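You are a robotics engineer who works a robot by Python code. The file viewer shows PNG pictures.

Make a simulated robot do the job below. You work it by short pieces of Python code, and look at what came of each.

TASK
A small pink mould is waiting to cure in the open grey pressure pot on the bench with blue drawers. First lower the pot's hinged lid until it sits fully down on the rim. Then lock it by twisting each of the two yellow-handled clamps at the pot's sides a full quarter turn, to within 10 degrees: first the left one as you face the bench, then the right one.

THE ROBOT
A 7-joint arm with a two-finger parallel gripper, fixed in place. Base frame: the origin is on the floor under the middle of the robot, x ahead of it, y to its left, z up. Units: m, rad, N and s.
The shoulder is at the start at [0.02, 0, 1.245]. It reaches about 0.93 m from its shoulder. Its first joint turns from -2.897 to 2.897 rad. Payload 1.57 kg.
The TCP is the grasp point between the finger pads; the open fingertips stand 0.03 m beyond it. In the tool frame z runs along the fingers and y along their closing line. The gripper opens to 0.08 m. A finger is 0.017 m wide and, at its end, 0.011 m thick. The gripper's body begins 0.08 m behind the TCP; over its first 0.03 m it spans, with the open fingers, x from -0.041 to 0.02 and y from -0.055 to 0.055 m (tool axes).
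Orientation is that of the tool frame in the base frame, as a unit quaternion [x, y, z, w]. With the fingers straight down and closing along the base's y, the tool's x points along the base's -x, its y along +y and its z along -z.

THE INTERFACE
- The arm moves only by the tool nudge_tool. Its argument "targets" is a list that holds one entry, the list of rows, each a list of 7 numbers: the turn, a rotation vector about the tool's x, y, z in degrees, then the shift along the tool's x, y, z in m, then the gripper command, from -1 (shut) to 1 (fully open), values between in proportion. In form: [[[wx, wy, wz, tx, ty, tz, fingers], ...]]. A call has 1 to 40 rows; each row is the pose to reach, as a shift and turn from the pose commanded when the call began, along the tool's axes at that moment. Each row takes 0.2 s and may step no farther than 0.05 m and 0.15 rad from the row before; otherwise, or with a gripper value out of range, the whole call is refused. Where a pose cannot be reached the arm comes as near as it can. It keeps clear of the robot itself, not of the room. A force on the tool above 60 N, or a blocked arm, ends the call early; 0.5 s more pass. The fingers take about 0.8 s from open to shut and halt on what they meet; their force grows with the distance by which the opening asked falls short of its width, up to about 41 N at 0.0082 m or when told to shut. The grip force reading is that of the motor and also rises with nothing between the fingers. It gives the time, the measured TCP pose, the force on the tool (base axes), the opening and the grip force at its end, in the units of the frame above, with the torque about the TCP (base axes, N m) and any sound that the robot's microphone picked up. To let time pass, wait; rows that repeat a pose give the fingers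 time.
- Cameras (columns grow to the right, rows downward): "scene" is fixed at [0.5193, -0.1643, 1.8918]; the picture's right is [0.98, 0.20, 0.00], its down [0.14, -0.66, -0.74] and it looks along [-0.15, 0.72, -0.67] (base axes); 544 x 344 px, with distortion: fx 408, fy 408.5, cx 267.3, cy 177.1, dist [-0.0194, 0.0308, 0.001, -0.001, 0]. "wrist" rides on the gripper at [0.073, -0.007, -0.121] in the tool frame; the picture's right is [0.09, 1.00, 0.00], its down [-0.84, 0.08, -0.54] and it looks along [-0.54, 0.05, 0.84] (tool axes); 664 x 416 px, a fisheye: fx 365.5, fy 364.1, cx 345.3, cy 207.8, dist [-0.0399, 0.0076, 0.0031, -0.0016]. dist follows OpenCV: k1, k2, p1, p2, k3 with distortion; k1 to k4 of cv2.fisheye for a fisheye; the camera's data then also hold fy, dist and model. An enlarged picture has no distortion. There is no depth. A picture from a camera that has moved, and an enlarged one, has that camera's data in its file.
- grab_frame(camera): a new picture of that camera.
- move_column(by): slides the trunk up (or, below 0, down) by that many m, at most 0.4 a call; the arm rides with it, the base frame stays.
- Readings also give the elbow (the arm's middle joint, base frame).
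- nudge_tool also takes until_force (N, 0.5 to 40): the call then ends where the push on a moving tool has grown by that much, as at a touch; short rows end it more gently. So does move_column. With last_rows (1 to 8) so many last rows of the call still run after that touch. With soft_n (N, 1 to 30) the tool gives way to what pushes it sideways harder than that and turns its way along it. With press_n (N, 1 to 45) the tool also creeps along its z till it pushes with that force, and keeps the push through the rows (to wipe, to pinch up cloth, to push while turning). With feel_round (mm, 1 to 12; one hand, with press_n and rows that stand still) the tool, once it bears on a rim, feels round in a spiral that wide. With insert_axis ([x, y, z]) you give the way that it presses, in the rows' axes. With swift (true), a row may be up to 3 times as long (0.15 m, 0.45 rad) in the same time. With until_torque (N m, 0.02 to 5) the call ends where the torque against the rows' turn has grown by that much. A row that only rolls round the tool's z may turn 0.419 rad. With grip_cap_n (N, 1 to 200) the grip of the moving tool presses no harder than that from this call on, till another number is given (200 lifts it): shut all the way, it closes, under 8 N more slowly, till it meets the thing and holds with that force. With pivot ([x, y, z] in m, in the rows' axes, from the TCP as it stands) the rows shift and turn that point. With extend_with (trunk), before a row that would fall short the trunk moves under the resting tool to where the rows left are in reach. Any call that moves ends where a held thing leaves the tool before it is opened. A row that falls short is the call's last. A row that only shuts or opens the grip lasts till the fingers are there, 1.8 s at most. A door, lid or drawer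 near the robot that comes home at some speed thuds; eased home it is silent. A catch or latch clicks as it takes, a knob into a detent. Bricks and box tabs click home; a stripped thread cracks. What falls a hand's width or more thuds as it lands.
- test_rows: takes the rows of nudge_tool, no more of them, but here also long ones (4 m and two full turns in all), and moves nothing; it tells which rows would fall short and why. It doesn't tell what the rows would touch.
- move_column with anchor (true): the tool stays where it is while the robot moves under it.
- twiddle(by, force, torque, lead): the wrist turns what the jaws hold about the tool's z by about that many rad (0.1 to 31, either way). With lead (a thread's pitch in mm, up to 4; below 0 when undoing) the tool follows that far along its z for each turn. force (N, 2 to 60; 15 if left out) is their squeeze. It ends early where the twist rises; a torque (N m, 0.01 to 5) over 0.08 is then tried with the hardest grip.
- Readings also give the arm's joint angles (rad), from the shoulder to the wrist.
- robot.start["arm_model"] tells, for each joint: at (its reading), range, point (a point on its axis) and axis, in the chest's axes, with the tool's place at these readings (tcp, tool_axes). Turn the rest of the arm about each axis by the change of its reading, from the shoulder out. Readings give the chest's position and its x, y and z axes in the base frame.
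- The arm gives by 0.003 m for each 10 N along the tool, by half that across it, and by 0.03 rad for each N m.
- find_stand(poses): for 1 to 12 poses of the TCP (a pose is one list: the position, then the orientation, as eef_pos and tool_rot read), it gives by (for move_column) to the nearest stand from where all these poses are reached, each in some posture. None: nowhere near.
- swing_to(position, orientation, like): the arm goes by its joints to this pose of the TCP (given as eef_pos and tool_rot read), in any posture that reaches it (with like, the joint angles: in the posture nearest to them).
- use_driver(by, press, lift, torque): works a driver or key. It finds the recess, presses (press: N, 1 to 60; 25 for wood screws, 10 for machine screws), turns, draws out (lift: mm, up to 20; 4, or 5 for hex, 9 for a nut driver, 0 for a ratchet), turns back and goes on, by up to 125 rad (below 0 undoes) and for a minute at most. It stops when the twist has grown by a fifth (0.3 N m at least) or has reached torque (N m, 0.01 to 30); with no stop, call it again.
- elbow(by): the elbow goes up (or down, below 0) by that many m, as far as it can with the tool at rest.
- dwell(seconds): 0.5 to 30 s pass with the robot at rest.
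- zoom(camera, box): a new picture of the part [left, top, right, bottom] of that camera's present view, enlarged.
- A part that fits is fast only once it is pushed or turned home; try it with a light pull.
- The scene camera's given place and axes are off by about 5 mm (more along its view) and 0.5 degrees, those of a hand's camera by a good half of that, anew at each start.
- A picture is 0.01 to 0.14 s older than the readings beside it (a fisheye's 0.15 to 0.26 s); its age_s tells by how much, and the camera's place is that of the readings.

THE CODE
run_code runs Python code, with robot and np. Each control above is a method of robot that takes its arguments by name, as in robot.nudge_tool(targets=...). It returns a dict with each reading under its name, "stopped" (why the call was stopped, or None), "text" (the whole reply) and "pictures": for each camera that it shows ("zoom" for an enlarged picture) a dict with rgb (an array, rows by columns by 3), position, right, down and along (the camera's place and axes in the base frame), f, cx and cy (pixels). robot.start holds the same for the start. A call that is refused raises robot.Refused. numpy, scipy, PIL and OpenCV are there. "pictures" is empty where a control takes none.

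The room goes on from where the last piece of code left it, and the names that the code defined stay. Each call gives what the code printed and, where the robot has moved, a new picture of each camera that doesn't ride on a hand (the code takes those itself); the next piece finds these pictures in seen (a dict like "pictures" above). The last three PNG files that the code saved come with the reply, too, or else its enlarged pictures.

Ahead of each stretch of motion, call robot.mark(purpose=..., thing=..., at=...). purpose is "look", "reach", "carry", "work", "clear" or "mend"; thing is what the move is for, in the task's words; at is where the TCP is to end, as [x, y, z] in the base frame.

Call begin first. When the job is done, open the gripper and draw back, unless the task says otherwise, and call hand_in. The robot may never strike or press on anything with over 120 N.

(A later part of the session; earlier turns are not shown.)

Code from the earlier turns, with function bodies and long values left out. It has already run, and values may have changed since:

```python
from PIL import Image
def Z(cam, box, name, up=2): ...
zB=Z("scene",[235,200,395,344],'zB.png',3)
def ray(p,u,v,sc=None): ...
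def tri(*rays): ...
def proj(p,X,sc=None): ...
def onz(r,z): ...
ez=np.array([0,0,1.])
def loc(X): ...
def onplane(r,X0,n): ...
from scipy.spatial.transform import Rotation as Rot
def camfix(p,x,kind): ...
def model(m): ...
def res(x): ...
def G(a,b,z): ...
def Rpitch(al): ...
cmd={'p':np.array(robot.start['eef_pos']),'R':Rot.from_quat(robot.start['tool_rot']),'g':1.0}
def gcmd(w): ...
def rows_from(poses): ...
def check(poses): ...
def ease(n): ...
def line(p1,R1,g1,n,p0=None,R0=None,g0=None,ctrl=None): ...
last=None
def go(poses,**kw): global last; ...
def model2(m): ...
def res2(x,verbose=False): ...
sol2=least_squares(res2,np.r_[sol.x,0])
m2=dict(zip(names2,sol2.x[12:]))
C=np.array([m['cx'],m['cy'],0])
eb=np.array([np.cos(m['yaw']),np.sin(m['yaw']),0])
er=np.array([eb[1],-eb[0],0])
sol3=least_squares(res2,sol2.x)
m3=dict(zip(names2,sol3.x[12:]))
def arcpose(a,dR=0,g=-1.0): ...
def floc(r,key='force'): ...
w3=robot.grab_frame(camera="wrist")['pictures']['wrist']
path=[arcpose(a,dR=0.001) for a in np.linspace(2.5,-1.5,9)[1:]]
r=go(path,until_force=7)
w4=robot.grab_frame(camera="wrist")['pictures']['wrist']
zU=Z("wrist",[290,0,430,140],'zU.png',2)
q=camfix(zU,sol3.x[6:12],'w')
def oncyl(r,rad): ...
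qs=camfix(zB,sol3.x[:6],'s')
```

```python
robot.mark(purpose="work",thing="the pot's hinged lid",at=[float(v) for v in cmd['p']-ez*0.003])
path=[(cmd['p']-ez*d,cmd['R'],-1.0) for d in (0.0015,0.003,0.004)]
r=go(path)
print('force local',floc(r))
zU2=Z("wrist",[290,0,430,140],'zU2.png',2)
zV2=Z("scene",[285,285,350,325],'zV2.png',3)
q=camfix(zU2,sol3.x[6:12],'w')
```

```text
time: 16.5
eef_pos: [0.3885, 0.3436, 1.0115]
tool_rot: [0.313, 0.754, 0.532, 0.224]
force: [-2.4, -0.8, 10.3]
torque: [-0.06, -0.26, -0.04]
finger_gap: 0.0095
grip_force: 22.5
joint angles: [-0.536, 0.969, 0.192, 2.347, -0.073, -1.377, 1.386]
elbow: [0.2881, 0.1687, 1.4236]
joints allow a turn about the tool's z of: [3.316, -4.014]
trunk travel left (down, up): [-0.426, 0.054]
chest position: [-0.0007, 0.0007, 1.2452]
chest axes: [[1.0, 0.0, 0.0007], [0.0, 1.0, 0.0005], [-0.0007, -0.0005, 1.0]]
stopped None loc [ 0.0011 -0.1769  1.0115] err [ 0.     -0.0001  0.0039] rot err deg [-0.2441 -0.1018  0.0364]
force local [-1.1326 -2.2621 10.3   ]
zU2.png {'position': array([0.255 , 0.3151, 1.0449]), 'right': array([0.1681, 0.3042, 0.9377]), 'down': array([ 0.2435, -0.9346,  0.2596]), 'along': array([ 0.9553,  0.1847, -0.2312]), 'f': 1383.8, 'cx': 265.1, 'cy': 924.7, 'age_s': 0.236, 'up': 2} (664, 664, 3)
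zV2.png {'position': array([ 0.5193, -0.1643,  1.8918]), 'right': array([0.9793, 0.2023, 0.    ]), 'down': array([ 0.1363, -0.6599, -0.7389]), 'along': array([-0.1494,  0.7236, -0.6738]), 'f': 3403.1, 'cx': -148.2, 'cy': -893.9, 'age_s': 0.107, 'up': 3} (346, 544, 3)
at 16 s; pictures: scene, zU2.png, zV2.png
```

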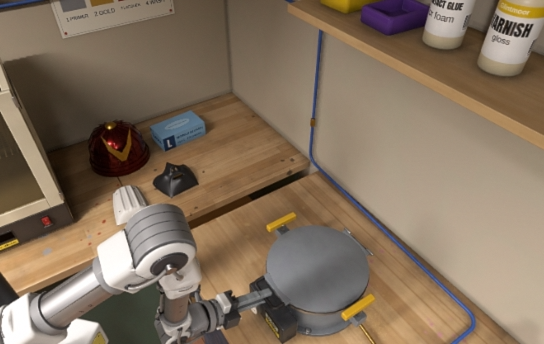

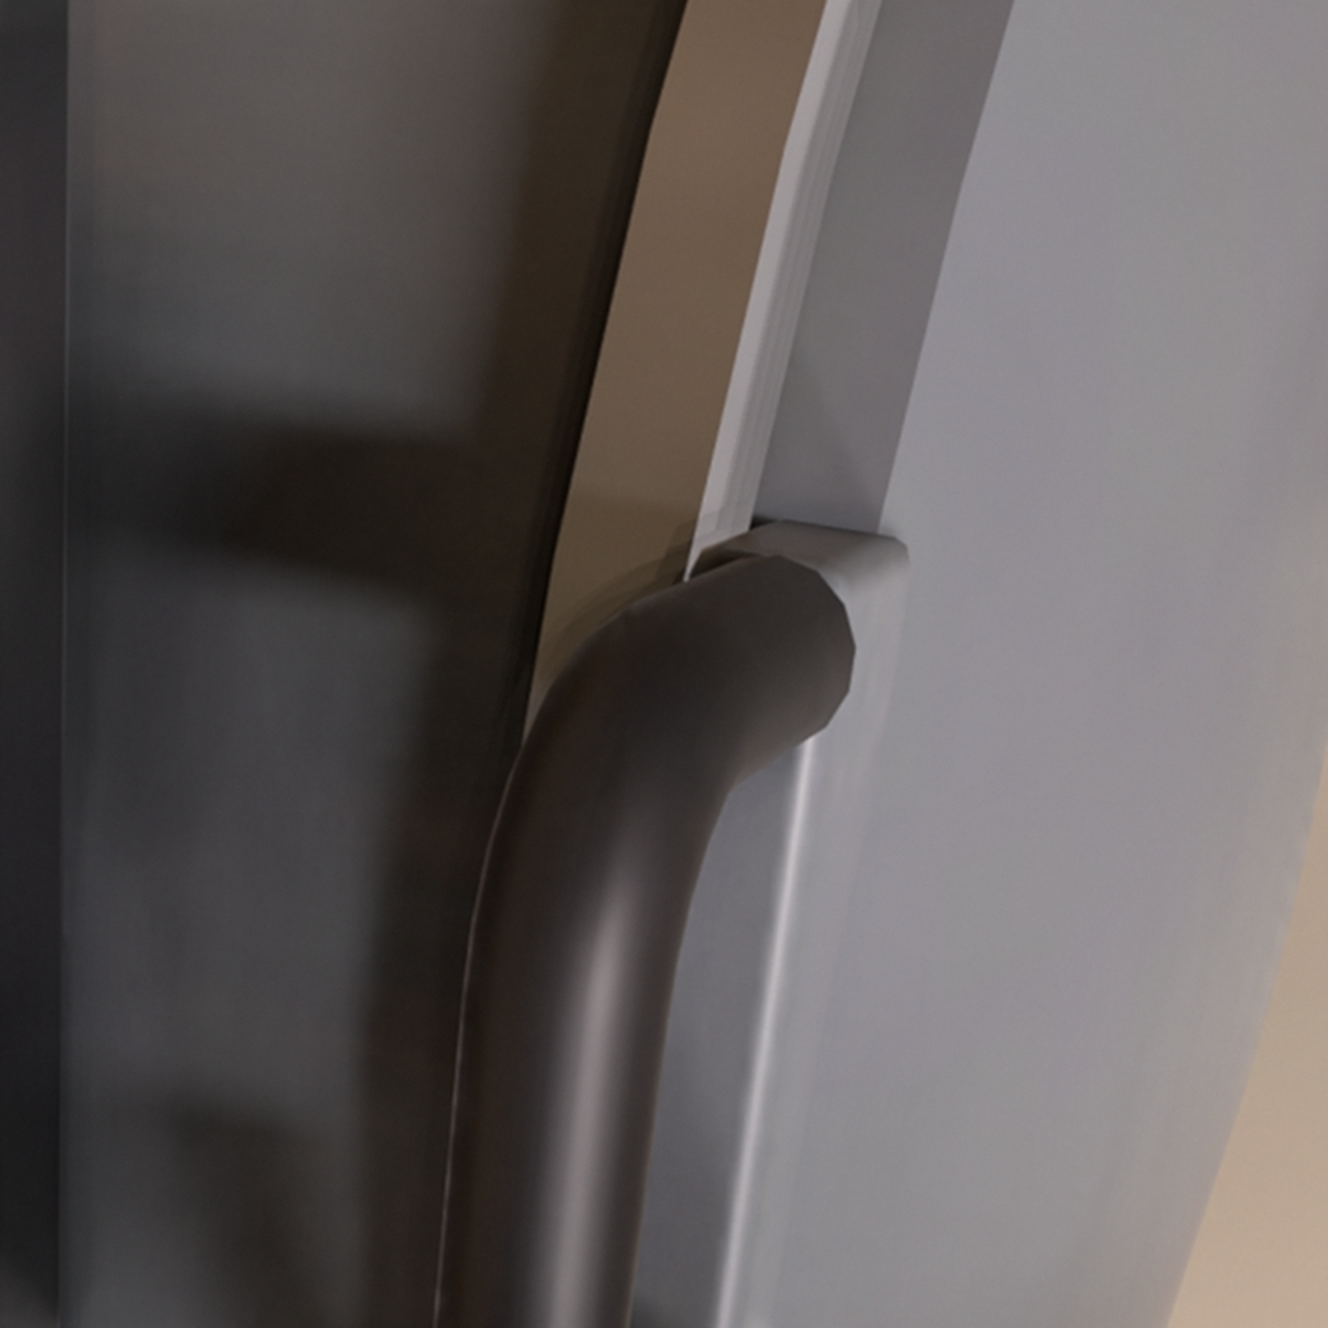

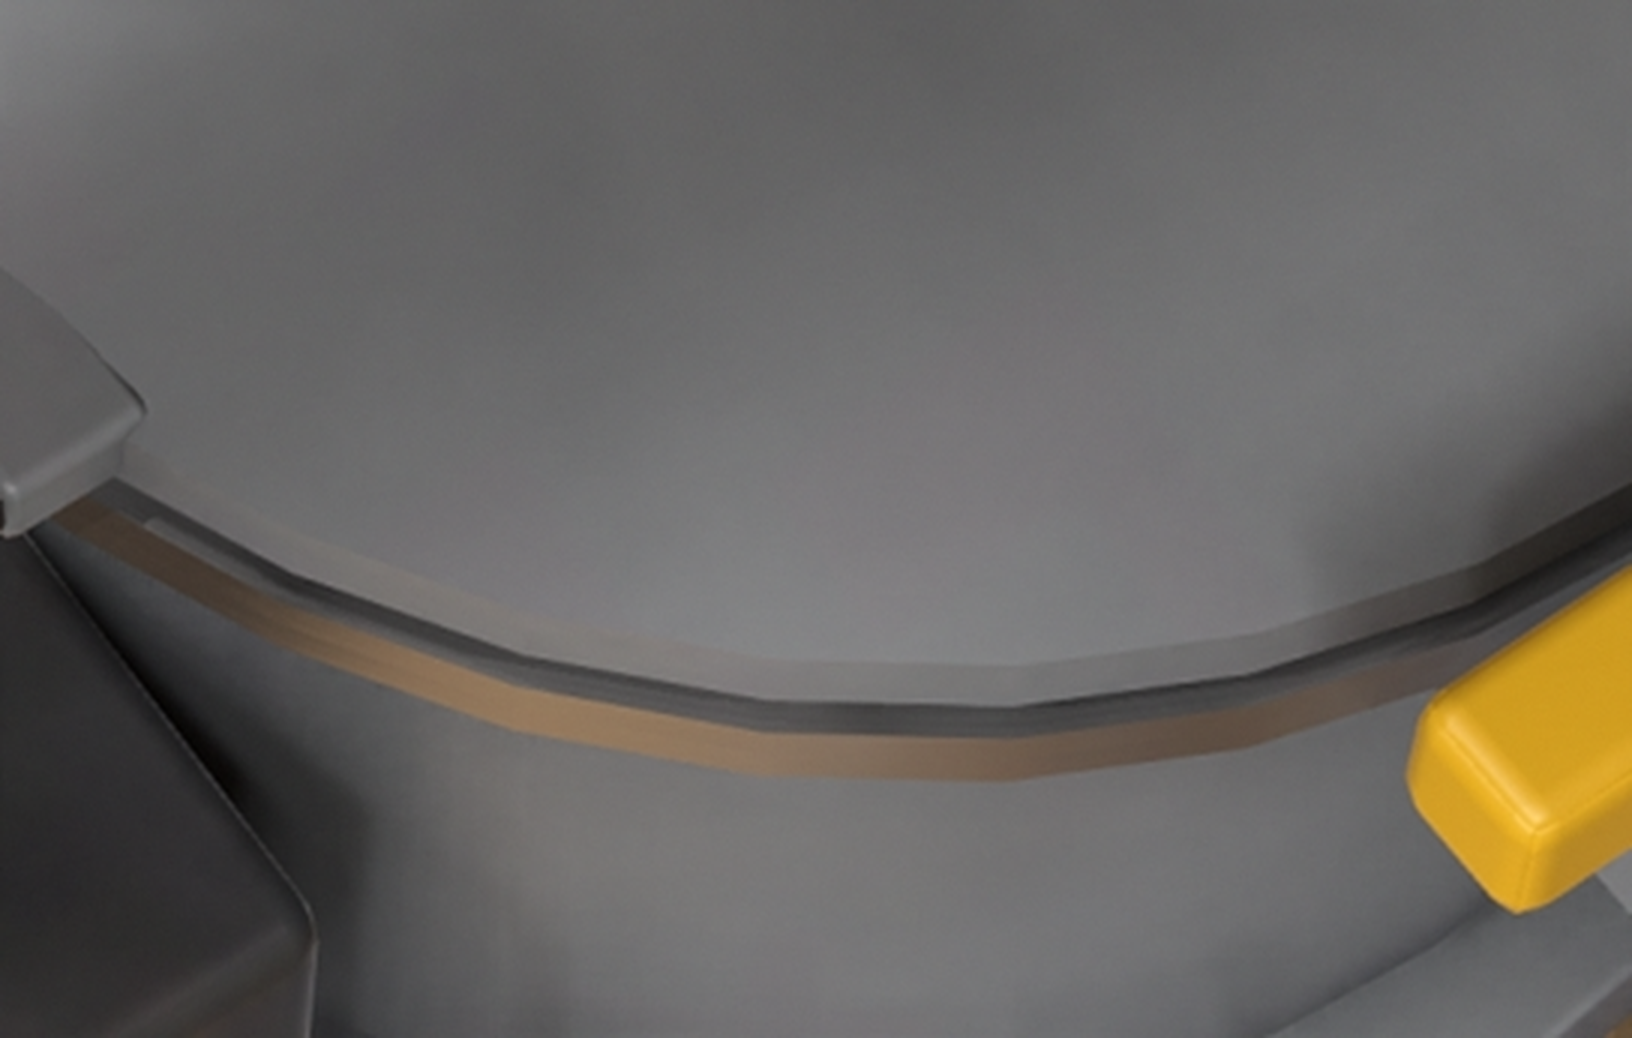

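```python
def Rdown(turn):  # fingers down, closing across the unturned clamp; turn: degrees clockwise from above
    x=-eb; z=-ez; R=Rot.from_matrix(np.array([x,np.cross(z,x),z]).T)
    return R*Rot.from_rotvec([0,0,np.radians(turn)])
mm={k:(m2[k]+m3[k])/2 for k in m3}; MM=model2(mm)
clL=(MM['Lf']+MM['Lb'])/2; clR=(MM['Rf']+MM['Rb'])/2; print(clL,clR)
tzc=cmd['R'].apply([0,0,1]); p0=cmd['p']+ez*0.003; g1=gcmd(0.024)
pA=p0-tzc*0.034
rel=[(p0,cmd['R'],g1),(p0,cmd['R'],g1)]+line(pA,cmd['R'],g1,4,p0=p0,g0=g1)
preL=clL+ez*0.062
sw=line(preL,Rdown(0),gcmd(0.04),22,p0=pA,g0=g1,ctrl=[pA+ez*0.10-eb*0.005,preL+ez*0.07-eb*0.05])
print(check(rel+sw))
print(robot.test_rows(targets=[rows_from(rel+sw)])['text'])
for p,R,g in sw[::2]: print(loc(p+R.apply([0,0,0.03])), loc(p+R.apply([0,0,-0.225])), round(np.linalg.norm(p+R.apply([0,0,-0.225])-[0.02,0,1.245]),3))
```

```text
[0.401  0.5797 1.0372] [0.6242 0.3574 1.0372]
(28, np.float64(0.0267), 0.1358)
every row is in reach
[ 0.0008 -0.1807  1.0133] [ 0.0008 -0.4203  1.1005] 0.298
[-0.0012 -0.1808  1.0239] [ 0.0082 -0.4166  1.1205] 0.293
[-0.0087 -0.1771  1.0427] [ 0.0171 -0.4033  1.1575] 0.293
[-0.0255 -0.1647  1.0653] [ 0.0188 -0.3726  1.2061] 0.312
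[-0.0526 -0.1412  1.0862] [ 0.0066 -0.3205  1.2575] 0.361
[-0.0857 -0.1088  1.1007] [-0.0207 -0.251   1.3021] 0.433
[-0.1176 -0.0736  1.1056] [-0.0579 -0.1748  1.332 ] 0.515
[-0.1412 -0.0425  1.1011] [-0.096  -0.1053  1.3441] 0.589
[-0.1537 -0.0201  1.0901] [-0.1269 -0.0521  1.3417] 0.645
[-0.1573 -0.0071  1.078 ] [-0.1467 -0.0185  1.3325] 0.68
[-0.1571 -0.0016  1.0702] [-0.1559 -0.0029  1.3252] 0.696
at 16 s; pictures: scene
```

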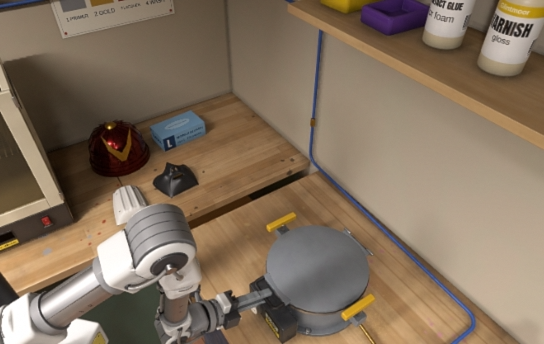

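```python
gL=clL+ez*0.012; gR=clR+ez*0.012
t=[(p,R,g) for p,R,g in (rel+sw)[1::3]]+[sw[-1]]
t+=[(gL,Rdown(0),0),(gL,Rdown(45),0),(gL,Rdown(92),0),(gL+ez*0.05,Rdown(90),0),((gL+gR)/2+ez*0.06,Rdown(45),0),(gR+ez*0.05,Rdown(0),0),(gR,Rdown(0),0),(gR,Rdown(45),0),(gR,Rdown(92),0),(gR+ez*0.05,Rdown(90),0)]
print(len(t)); print(robot.test_rows(targets=[rows_from(t)])['text'])
print(robot.find_stand(poses=[[float(v) for v in np.r_[p,R.as_quat()]] for p,R,g in t[-10:]])['text'])
```

```text
20
would fall short: row 16, 20 (row 16: the arm is stretched; short by 0.017 m and 0.087 rad; no clear posture reaches the last pose from here; it does with the tool turned by [0.192, -0.192, 0.0] rad about the base axes; with extend_with the robot looks for a place from which the rows are in reach)
by: None
at 16 s; pictures: scene
```

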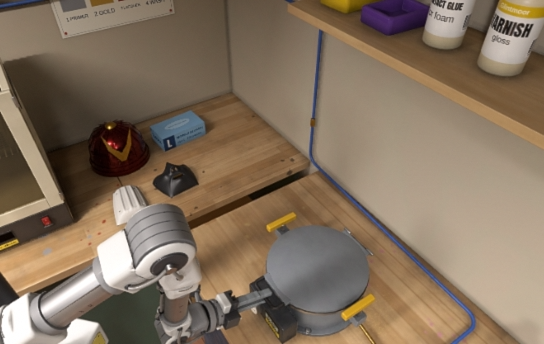

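```python
am=robot.start['arm_model']
def fk(q):
    R=Rot.identity(); t=np.zeros(3)
    for i in range(7):
        a=np.array(am['axis'][i]); a=a/np.linalg.norm(a); p=np.array(am['point'][i]); Ri=Rot.from_rotvec(a*(q[i]-am['at'][i]))
        t=R.apply(p-Ri.apply(p))+t; R=R*Ri
    return R.apply(am['tcp'])+t, R*Rot.from_matrix(np.array(am['tool_axes']).T), R.apply(am['point'][5])+t
print(fk(last['joint angles'])[0]+last['chest position'],last['eef_pos'])
for q4 in [0.035,0.1,0.15,0.2,0.25,0.3,0.35,0.4,0.5,0.6,0.69]:
    q=[0,1.2,0,q4,0,1.2,0]; p,R,w=fk(q); w=p+R.apply([0,0,-0.225]); print(q4,round(np.linalg.norm(w-[0.02,0,0]),4))
for nm,g in (('L',gL),('R',gR)):
    w=g+ez*0.225-[0.02,0,1.245]; print(nm,w,np.linalg.norm(w),np.linalg.norm(w[:2]),np.degrees(np.arctan2(w[1],w[0])))
```

```text
[0.388 0.346 1.009] [0.3885, 0.3436, 1.0115]
0.035 0.7011
0.1 0.7025
0.15 0.7031
0.2 0.7033
0.25 0.7031
0.3 0.7024
0.35 0.7012
0.4 0.6996
0.5 0.6952
0.6 0.689
0.69 0.6819
L [0.381  0.5797 0.0292] 0.6943303197686657 0.6937166879321629 56.690443933491544
R [0.6042 0.3574 0.0292] 0.7025932789186782 0.7019868700675331 30.60725164259644
at 16 s; pictures: none, as the robot has not moved
```

```python
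def lean(R,p,deg):  # wrist tipped toward the shoulder
    h=np.array([p[0]-0.02,p[1],0]); h/=np.linalg.norm(h)
    return Rot.from_rotvec(np.cross(h,ez)*np.radians(deg))*R
print(lean(Rdown(0),preL,3).apply([0,0,1]))
robot.mark(purpose="clear",thing="the pot's hinged lid",at=[float(v) for v in pA])
r=go(rel)
assert r['stopped'] is None and r['finger_gap']>0.02
sw=line(preL,lean(Rdown(0),preL,3),gcmd(0.04),22,ctrl=[pA+ez*0.10-eb*0.005,preL+ez*0.06-eb*0.06]); print(check(sw))
robot.mark(purpose="reach",thing="the left yellow-handled clamp",at=[float(v) for v in gL])
r=go(sw)
w5=robot.grab_frame(camera="wrist")['pictures']['wrist']; Image.fromarray(w5['rgb']).resize((1328,832),Image.LANCZOS).save('w5.png')
zX=Z("wrist",[250,10,440,200],'zX.png',2)
zY=Z("scene",[235,170,395,344],'zY.png',3)
```

```text
[ 0.0287  0.0437 -0.9986]
time: 18.3
eef_pos: [0.367, 0.3218, 1.0201]
tool_rot: [0.315, 0.756, 0.53, 0.22]
force: [-1.2, -1.1, -0.1]
torque: [0.03, 0.0, -0.01]
finger_gap: 0.0237
grip_force: 0.1
joint angles: [-0.52, 0.937, 0.194, 2.454, -0.082, -1.443, 1.384]
elbow: [0.2869, 0.1616, 1.4317]
joints allow a turn about the tool's z of: [3.316, -4.014]
trunk travel left (down, up): [-0.426, 0.054]
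chest position: [-0.0002, 0.0001, 1.246]
chest axes: [[1.0, 0.0, 0.0], [0.0, 1.0, 0.0], [0.0, 0.0, 1.0]]
stopped None loc [ 0.0013 -0.2075  1.0201] err [ 0.0012  0.0006 -0.002 ] rot err deg [0.2452 0.1023 0.33  ]
(22, np.float64(0.0263), 0.1336)
time: 22.8
eef_pos: [0.4008, 0.5814, 1.0974]
tool_rot: [-0.383, 0.923, 0.018, 0.021]
force: [0.8, 0.0, 0.6]
torque: [0.0, 0.01, 0.01]
finger_gap: 0.0398
grip_force: 0.2
joint angles: [-0.747, 1.258, 0.895, 0.634, -0.85, 1.412, 0.445]
elbow: [0.256, 0.2577, 1.3336]
joints allow a turn about the tool's z of: [2.618, -3.491]
trunk travel left (down, up): [-0.426, 0.054]
chest position: [-0.0002, 0.0002, 1.2457]
chest axes: [[1.0, 0.0, 0.0], [0.0, 1.0, -0.0001], [0.0, 0.0001, 1.0]]
stopped None loc [-0.1583  0.      1.0974] err [-0.0002  0.0017 -0.0018] rot err deg [-0.379  -0.0759 -0.0322]
zX.png {'position': array([0.3505, 0.5174, 1.2161]), 'right': array([-0.7705,  0.6373,  0.0125]), 'down': array([0.5225, 0.6202, 0.5851]), 'along': array([ 0.3651,  0.4573, -0.8108]), 'f': 1088.8, 'cx': 332.8, 'cy': 687.2, 'age_s': 0.235, 'up': 2} (664, 664, 3)
zY.png {'position': array([ 0.5193, -0.1643,  1.8918]), 'right': array([0.9793, 0.2023, 0.    ]), 'down': array([ 0.1363, -0.6599, -0.7389]), 'along': array([-0.1494,  0.7236, -0.6738]), 'f': 809.4, 'cx': 176.8, 'cy': 14.1, 'age_s': 0.105, 'up': 3} (346, 544, 3)
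at 23 s; pictures: scene, w5.png, zX.png, zY.png
```

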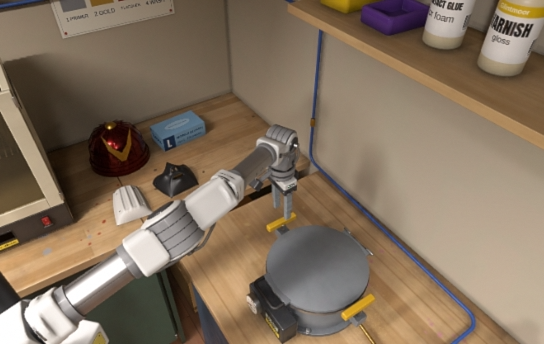

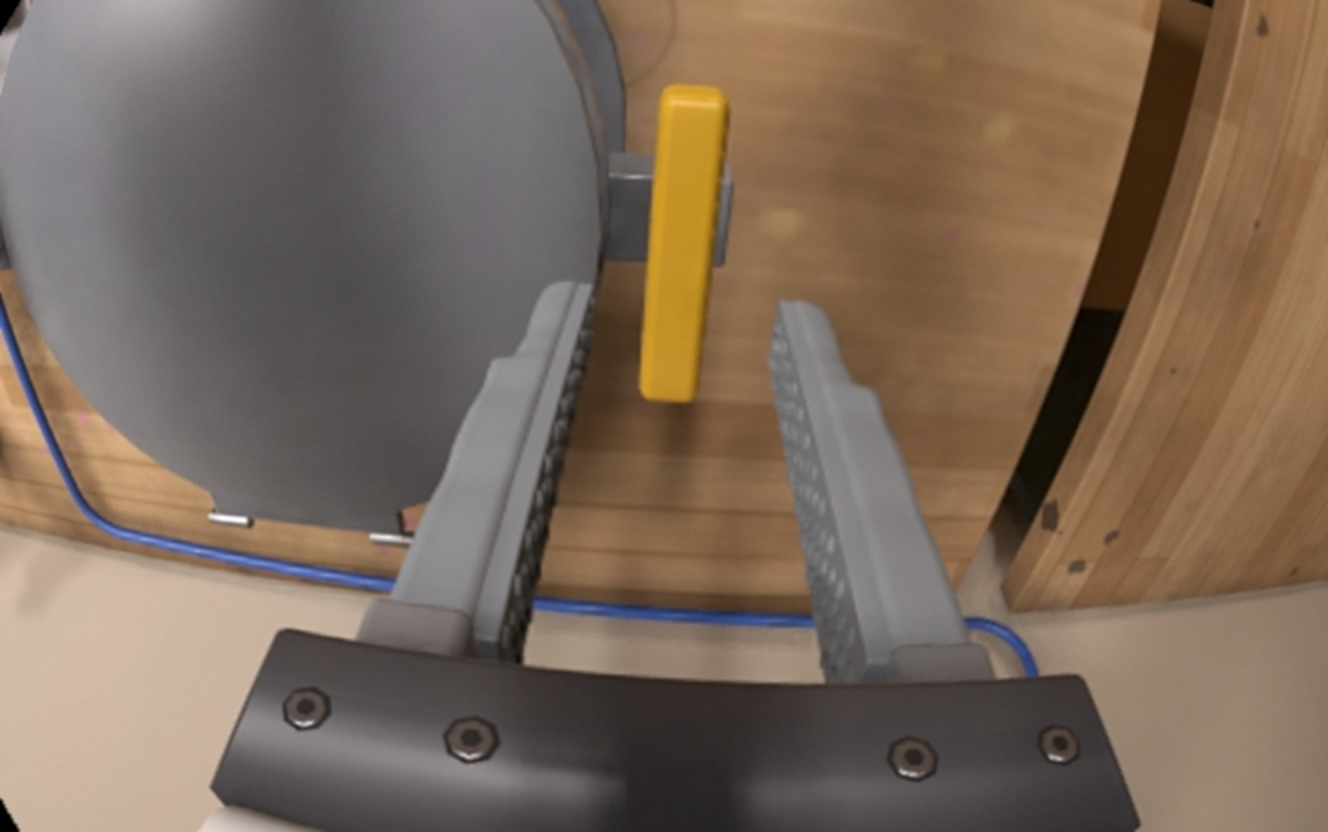

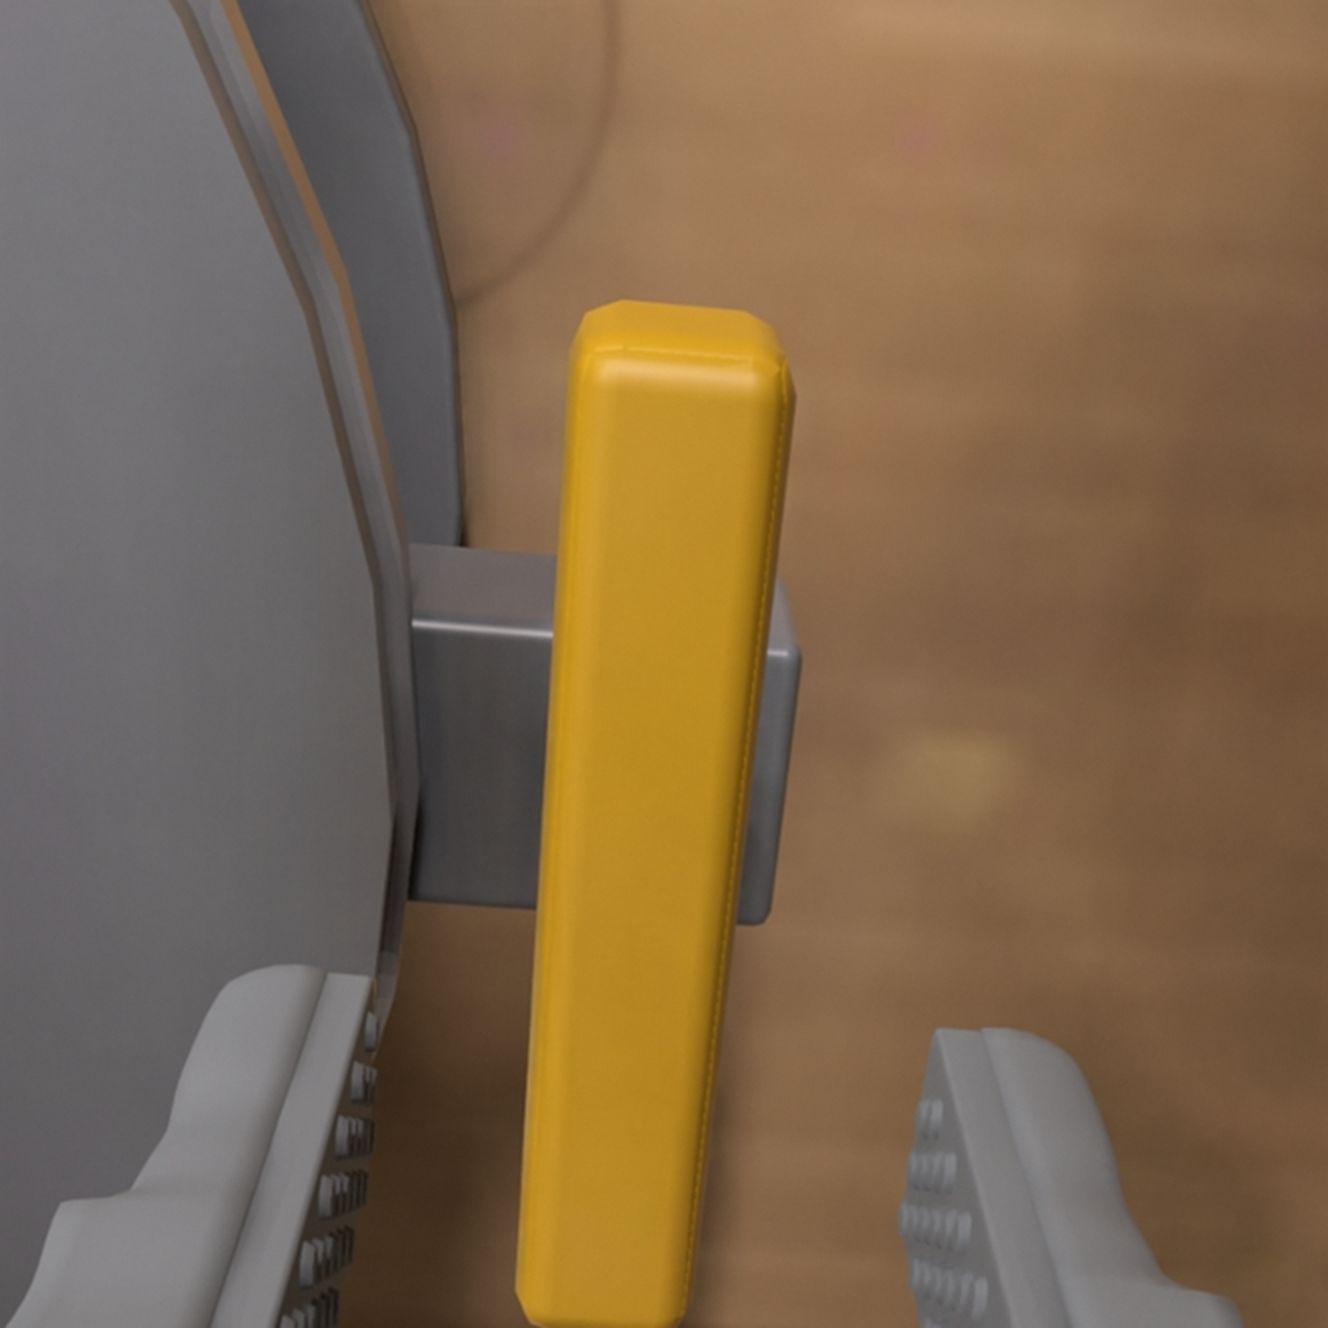

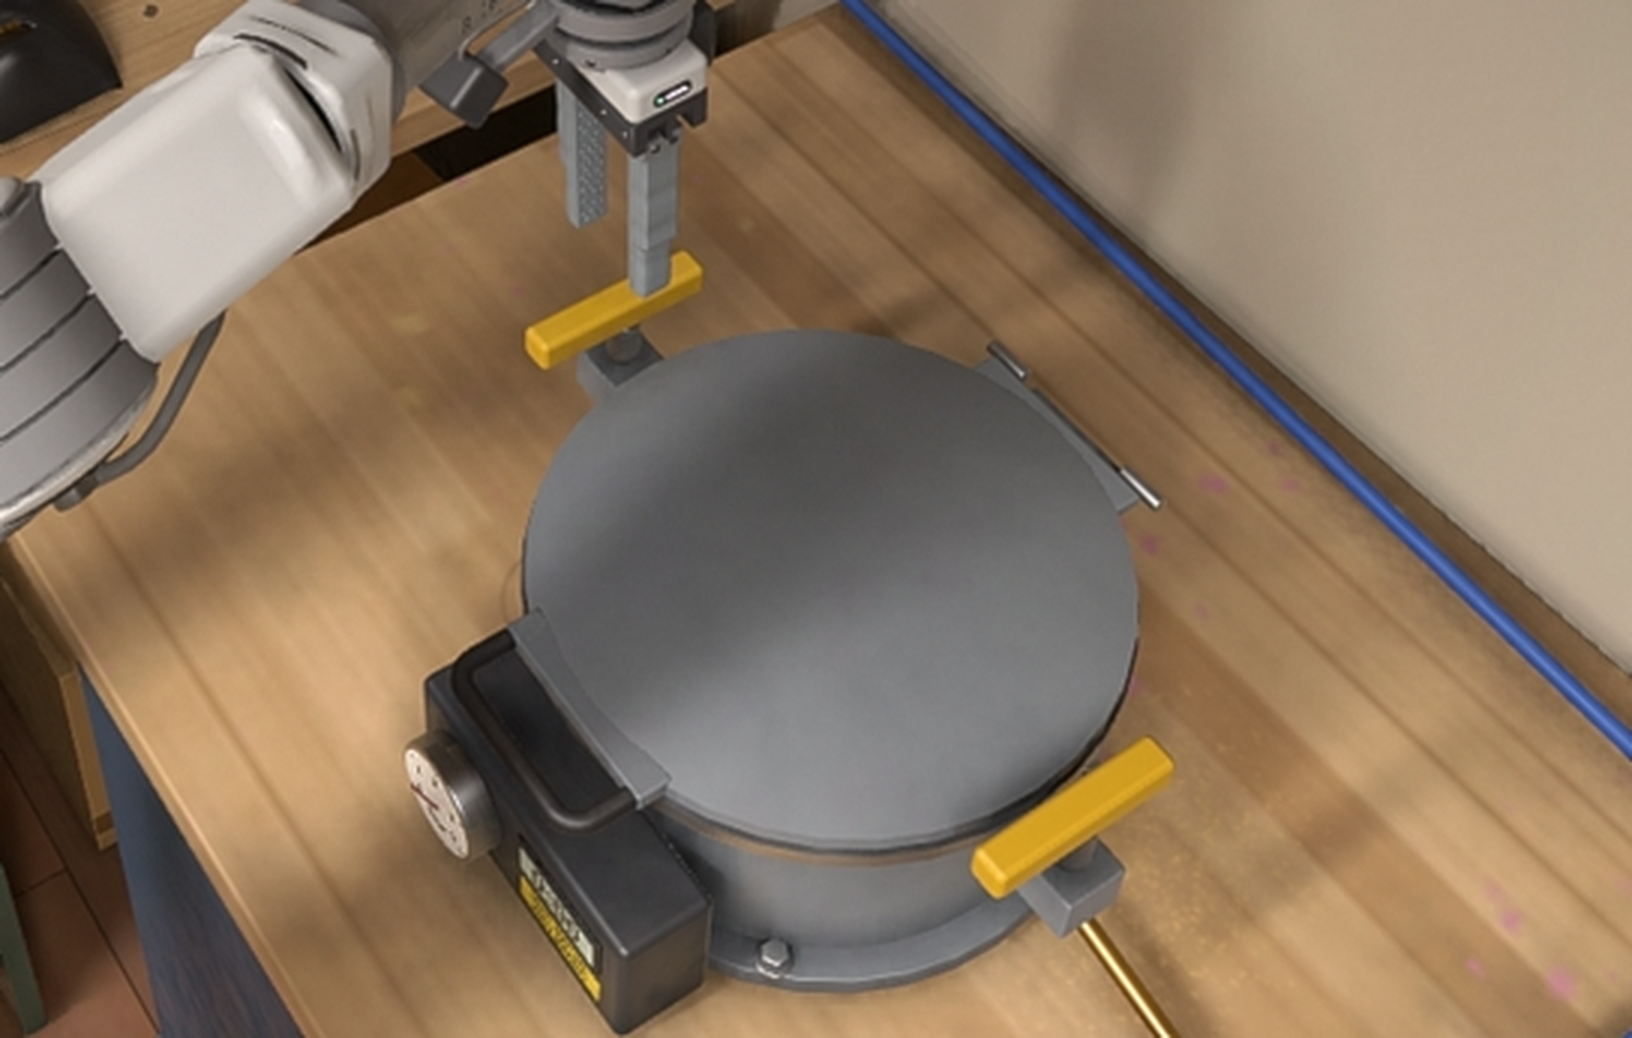

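```python
for xs in (sol2.x,sol3.x):
    q=camfix(zX,xs[6:12],'w')
    for z in (1.035,1.0372,1.039):
        a=onz(ray(q,680,362),z); b=onz(ray(q,602,1320),z); c=(a+b)/2
        print(z,loc(c),c,round(np.linalg.norm(a-b),4),round(np.degrees(np.arctan2(*(b-a)[1::-1])),2))
    print('width',np.linalg.norm(onz(ray(q,548,760),1.033)-onz(ray(q,755,780),1.033)), 'block',loc(onz(ray(q,780,650),0.985)),loc(onz(ray(q,750,922),0.985)))
    print('lid edge',[ (loc(onz(ray(q,*uv),1.009))) for uv in [(372,580),(392,820)]])
print(loc(clL))
```

```text
1.035 [-0.1562 -0.0009  1.035 ] [0.4016 0.5792 1.035 ] 0.0889 45.95
1.0372 [-0.1561 -0.0019  1.0372] [0.401  0.5785 1.0372] 0.0878 45.95
1.039 [-0.156  -0.0027  1.039 ] [0.4005 0.5779 1.039 ] 0.0869 45.95
width 0.017889116293630047 block [-0.1709 -0.0092  0.985 ] [-0.1715  0.0215  0.985 ]
lid edge [array([-0.1302, -0.0193,  1.009 ]), array([-0.1326,  0.0037,  1.009 ])]
1.035 [-0.1563 -0.0003  1.035 ] [0.402  0.5798 1.035 ] 0.0889 46.01
1.0372 [-0.1562 -0.0013  1.0372] [0.4014 0.579  1.0372] 0.0878 46.01
1.039 [-0.1561 -0.0021  1.039 ] [0.4008 0.5784 1.039 ] 0.087 46.01
width 0.01787103483778773 block [-0.1707 -0.0085  0.985 ] [-0.1714  0.0223  0.985 ]
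lid edge [array([-0.1301, -0.0185,  1.009 ]), array([-0.1326,  0.0044,  1.009 ])]
[-0.157  -0.001   1.0372]
at 23 s; pictures: none, as the robot has not moved
```

```python
clL=np.array([0.4012,0.5790,1.037]); gL=clL+ez*0.012
off=np.array([0,-0.001,0.001])
robot.mark(purpose="reach",thing="the left yellow-handled clamp",at=[float(v) for v in gL])
path=line(gL+off,Rdown(-0.5),gcmd(0.034),6); print(check(path))
r=go(path)
assert r['stopped'] is None and np.linalg.norm(r['force'])<4
if np.linalg.norm((np.array(r['eef_pos'])-gL)[:2])<0.003:
    r=go([(cmd['p'],cmd['R'],-1.0)],grip_cap_n=200)
zZ=Z("wrist",[250,60,440,300],'zZ.png',2)
z1=Z("scene",[245,180,335,255],'z1.png',3)
```

```text
(6, np.float64(0.0123), 0.0133)
time: 24.4
eef_pos: [0.3997, 0.5787, 1.0483]
tool_rot: [-0.388, 0.922, 0.001, -0.001]
force: [-1.4, 0.3, 0.1]
torque: [-0.02, 0.01, 0.0]
finger_gap: 0.0339
grip_force: 0.0
joint angles: [-0.794, 1.36, 0.862, 0.531, -0.845, 1.431, 0.396]
elbow: [0.2508, 0.2743, 1.2966]
joints allow a turn about the tool's z of: [2.618, -3.316]
trunk travel left (down, up): [-0.426, 0.054]
chest position: [-0.0001, -0.0, 1.2457]
chest axes: [[1.0, 0.0, -0.0001], [0.0, 1.0, 0.0002], [0.0001, -0.0002, 1.0]]
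stopped None loc [-0.1571 -0.0027  1.0483] err [-0.0015  0.0007 -0.0017] rot err deg [-0.15    0.0613 -0.1145]
time: 24.9
eef_pos: [0.3992, 0.5803, 1.0489]
tool_rot: [-0.388, 0.922, 0.001, -0.001]
force: [-2.3, 1.8, 0.0]
mean force: [-0.55, 0.96, 0.17]
torque: [-0.01, 0.0, 0.02]
finger_gap: 0.0178
grip_force: 40.8
joint angles: [-0.796, 1.36, 0.864, 0.529, -0.845, 1.431, 0.396]
elbow: [0.2499, 0.2741, 1.2998]
joints allow a turn about the tool's z of: [2.618, -3.316]
trunk travel left (down, up): [-0.426, 0.054]
chest position: [-0.0003, 0.0003, 1.2457]
chest axes: [[1.0, 0.0, 0.0001], [0.0, 1.0, -0.0002], [-0.0001, 0.0002, 1.0]]
stopped None loc [-0.1586 -0.0019  1.0489] err [-0.002   0.0023 -0.0011] rot err deg [-0.15    0.0613 -0.1145]
zZ.png {'position': array([0.3526, 0.5233, 1.1709]), 'right': array([-0.7772,  0.6292,  0.0046]), 'down': array([0.5315, 0.6527, 0.5399]), 'along': array([ 0.3366,  0.422 , -0.8417]), 'f': 933.0, 'cx': 332.7, 'cy': 415.4, 'age_s': 0.228, 'up': 2} (664, 664, 3)
z1.png {'position': array([ 0.5193, -0.1643,  1.8918]), 'right': array([0.9793, 0.2023, 0.    ]), 'down': array([ 0.1363, -0.6599, -0.7389]), 'along': array([-0.1494,  0.7236, -0.6738]), 'f': 1881.0, 'cx': 167.0, 'cy': -13.5, 'age_s': 0.066, 'up': 3} (346, 544, 3)
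at 25 s; pictures: scene, zZ.png, z1.png
```

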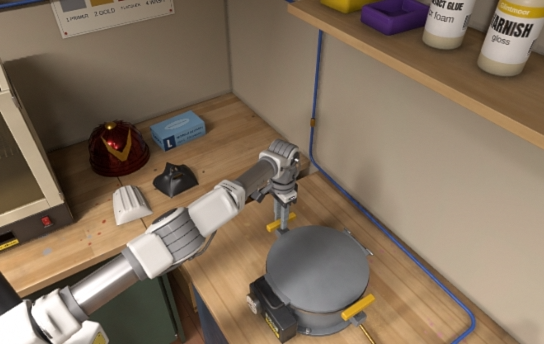

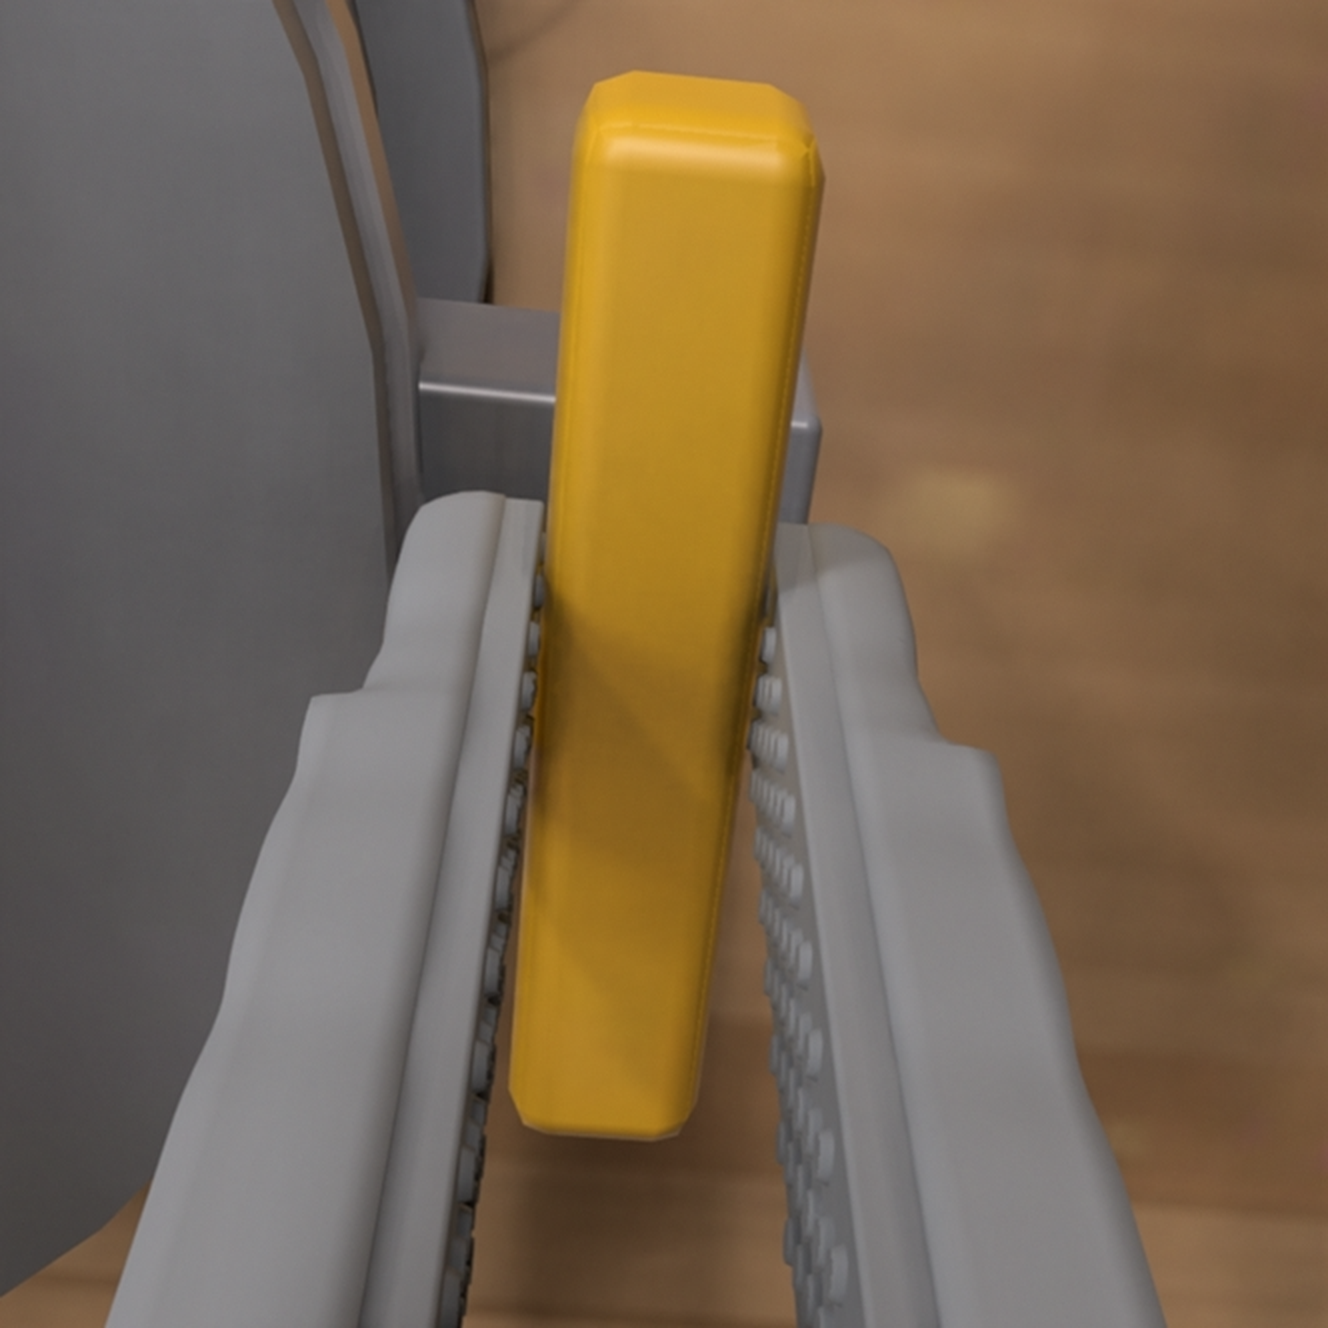

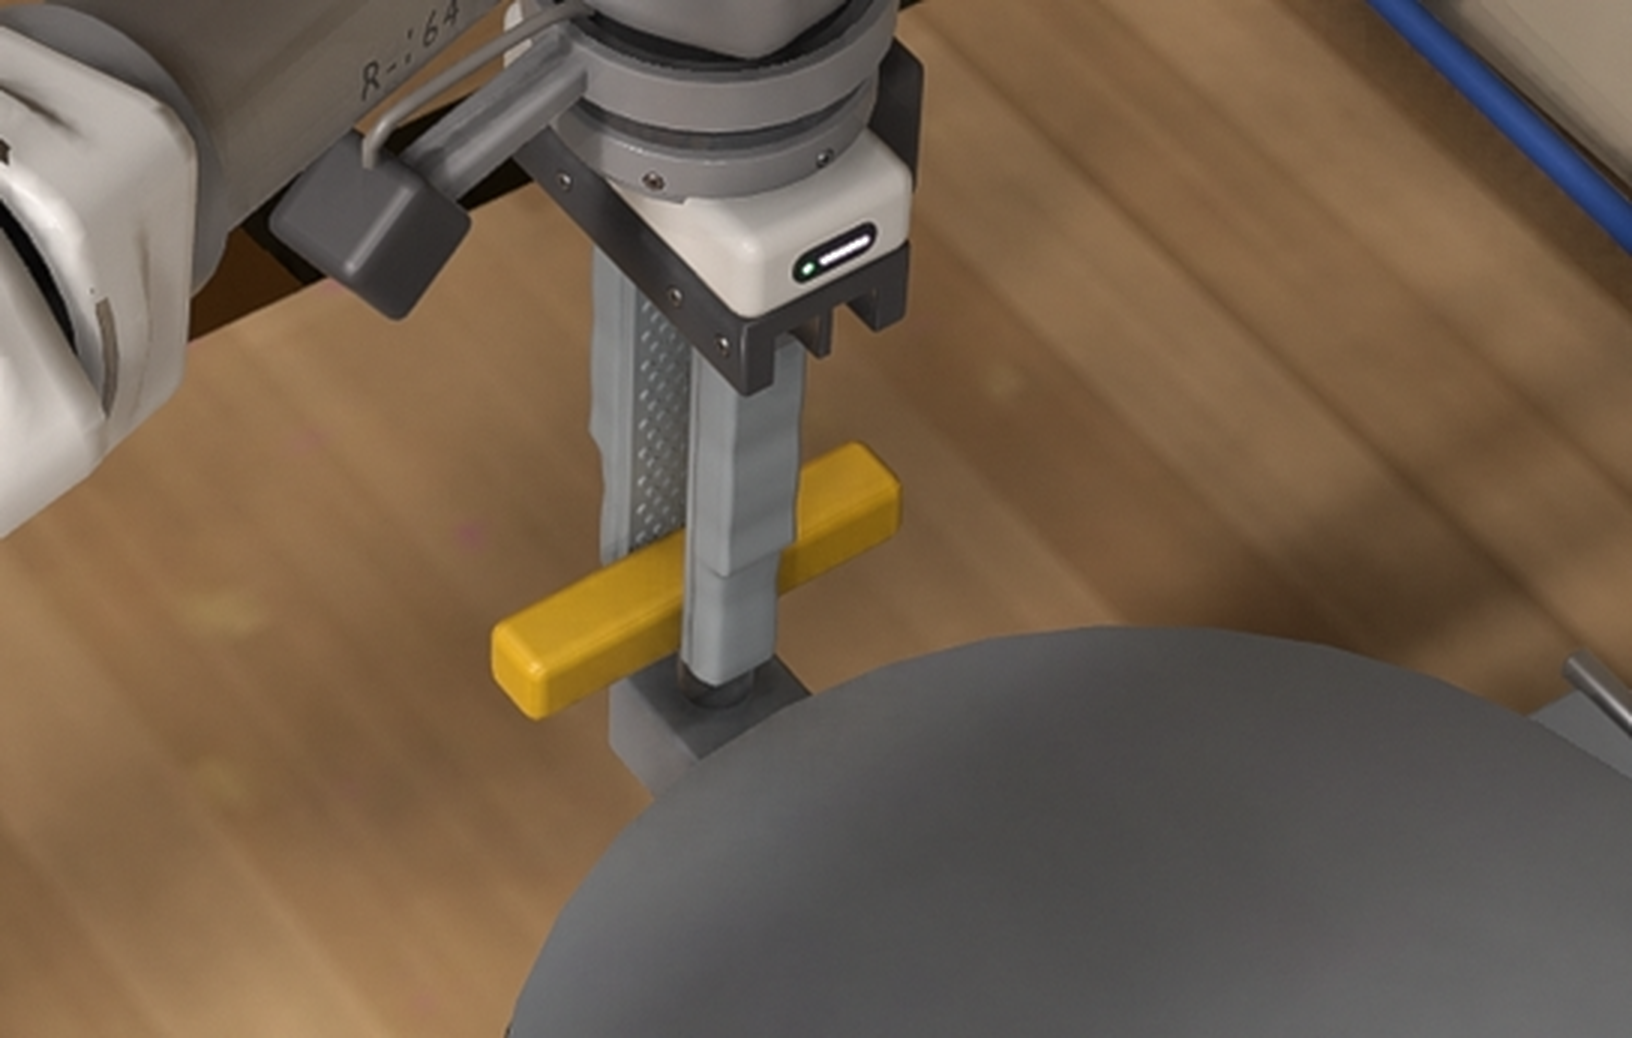

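```python
robot.mark(purpose="work",thing="the left yellow-handled clamp",at=[float(v) for v in gL])
prof=[1,2.5,4.5,7,10.5,15,21,28,36,45,54,62,69,75,80,84,87,89,90]
pc=cmd['p'].copy()
path=[(pc,Rdown(-0.5+a),-1.0) for a in prof]
r=go(path,until_torque=0.7)
def turned(r): 
    x=Rot.from_quat(r['tool_rot']).apply([1,0,0]); return np.degrees(np.arctan2(-(x@er),-(x@eb)))
print('turn cw',turned(r))
z2=Z("wrist",[250,60,440,300],'z2.png',2)
z3=Z("scene",[245,180,335,255],'z3.png',3)
```

```text
time: 26.1
eef_pos: [0.3991, 0.5804, 1.0489]
tool_rot: [-0.381, 0.925, -0.001, 0.0]
force: [0.6, 0.8, 0.4]
torque: [-0.05, -0.02, 0.07]
finger_gap: 0.0179
grip_force: 40.9
joint angles: [-0.798, 1.358, 0.855, 0.531, -0.84, 1.429, 0.412]
elbow: [0.2486, 0.274, 1.3022]
joints allow a turn about the tool's z of: [2.618, -3.491]
trunk travel left (down, up): [-0.426, 0.054]
chest position: [-0.0002, 0.0002, 1.2457]
chest axes: [[1.0, 0.0, 0.0], [0.0, 1.0, -0.0001], [0.0, 0.0001, 1.0]]
stopped in row 4: the torque grew by the amount asked; the commanded pose is now the measured one
stopped stopped in row 4: the torque grew by the amount asked; the commanded pose is now the measured one loc [-0.1588 -0.0019  1.0489] err [-0.0021  0.0024 -0.0011] rot err deg [  0.1176  -0.0481 -89.2421]
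turn cw 0.2579052556900225
z2.png {'position': array([0.3522, 0.5229, 1.1714]), 'right': array([-0.7673,  0.6412,  0.0008]), 'down': array([0.5394, 0.6448, 0.5416]), 'along': array([ 0.3468,  0.4161, -0.8406]), 'f': 933.0, 'cx': 332.7, 'cy': 415.4, 'age_s': 0.242, 'up': 2} (664, 664, 3)
z3.png {'position': array([ 0.5193, -0.1643,  1.8918]), 'right': array([0.9793, 0.2023, 0.    ]), 'down': array([ 0.1363, -0.6599, -0.7389]), 'along': array([-0.1494,  0.7236, -0.6738]), 'f': 1881.0, 'cx': 167.0, 'cy': -13.5, 'age_s': 0.079, 'up': 3} (346, 544, 3)
at 26 s; pictures: scene, z2.png, z3.png
```

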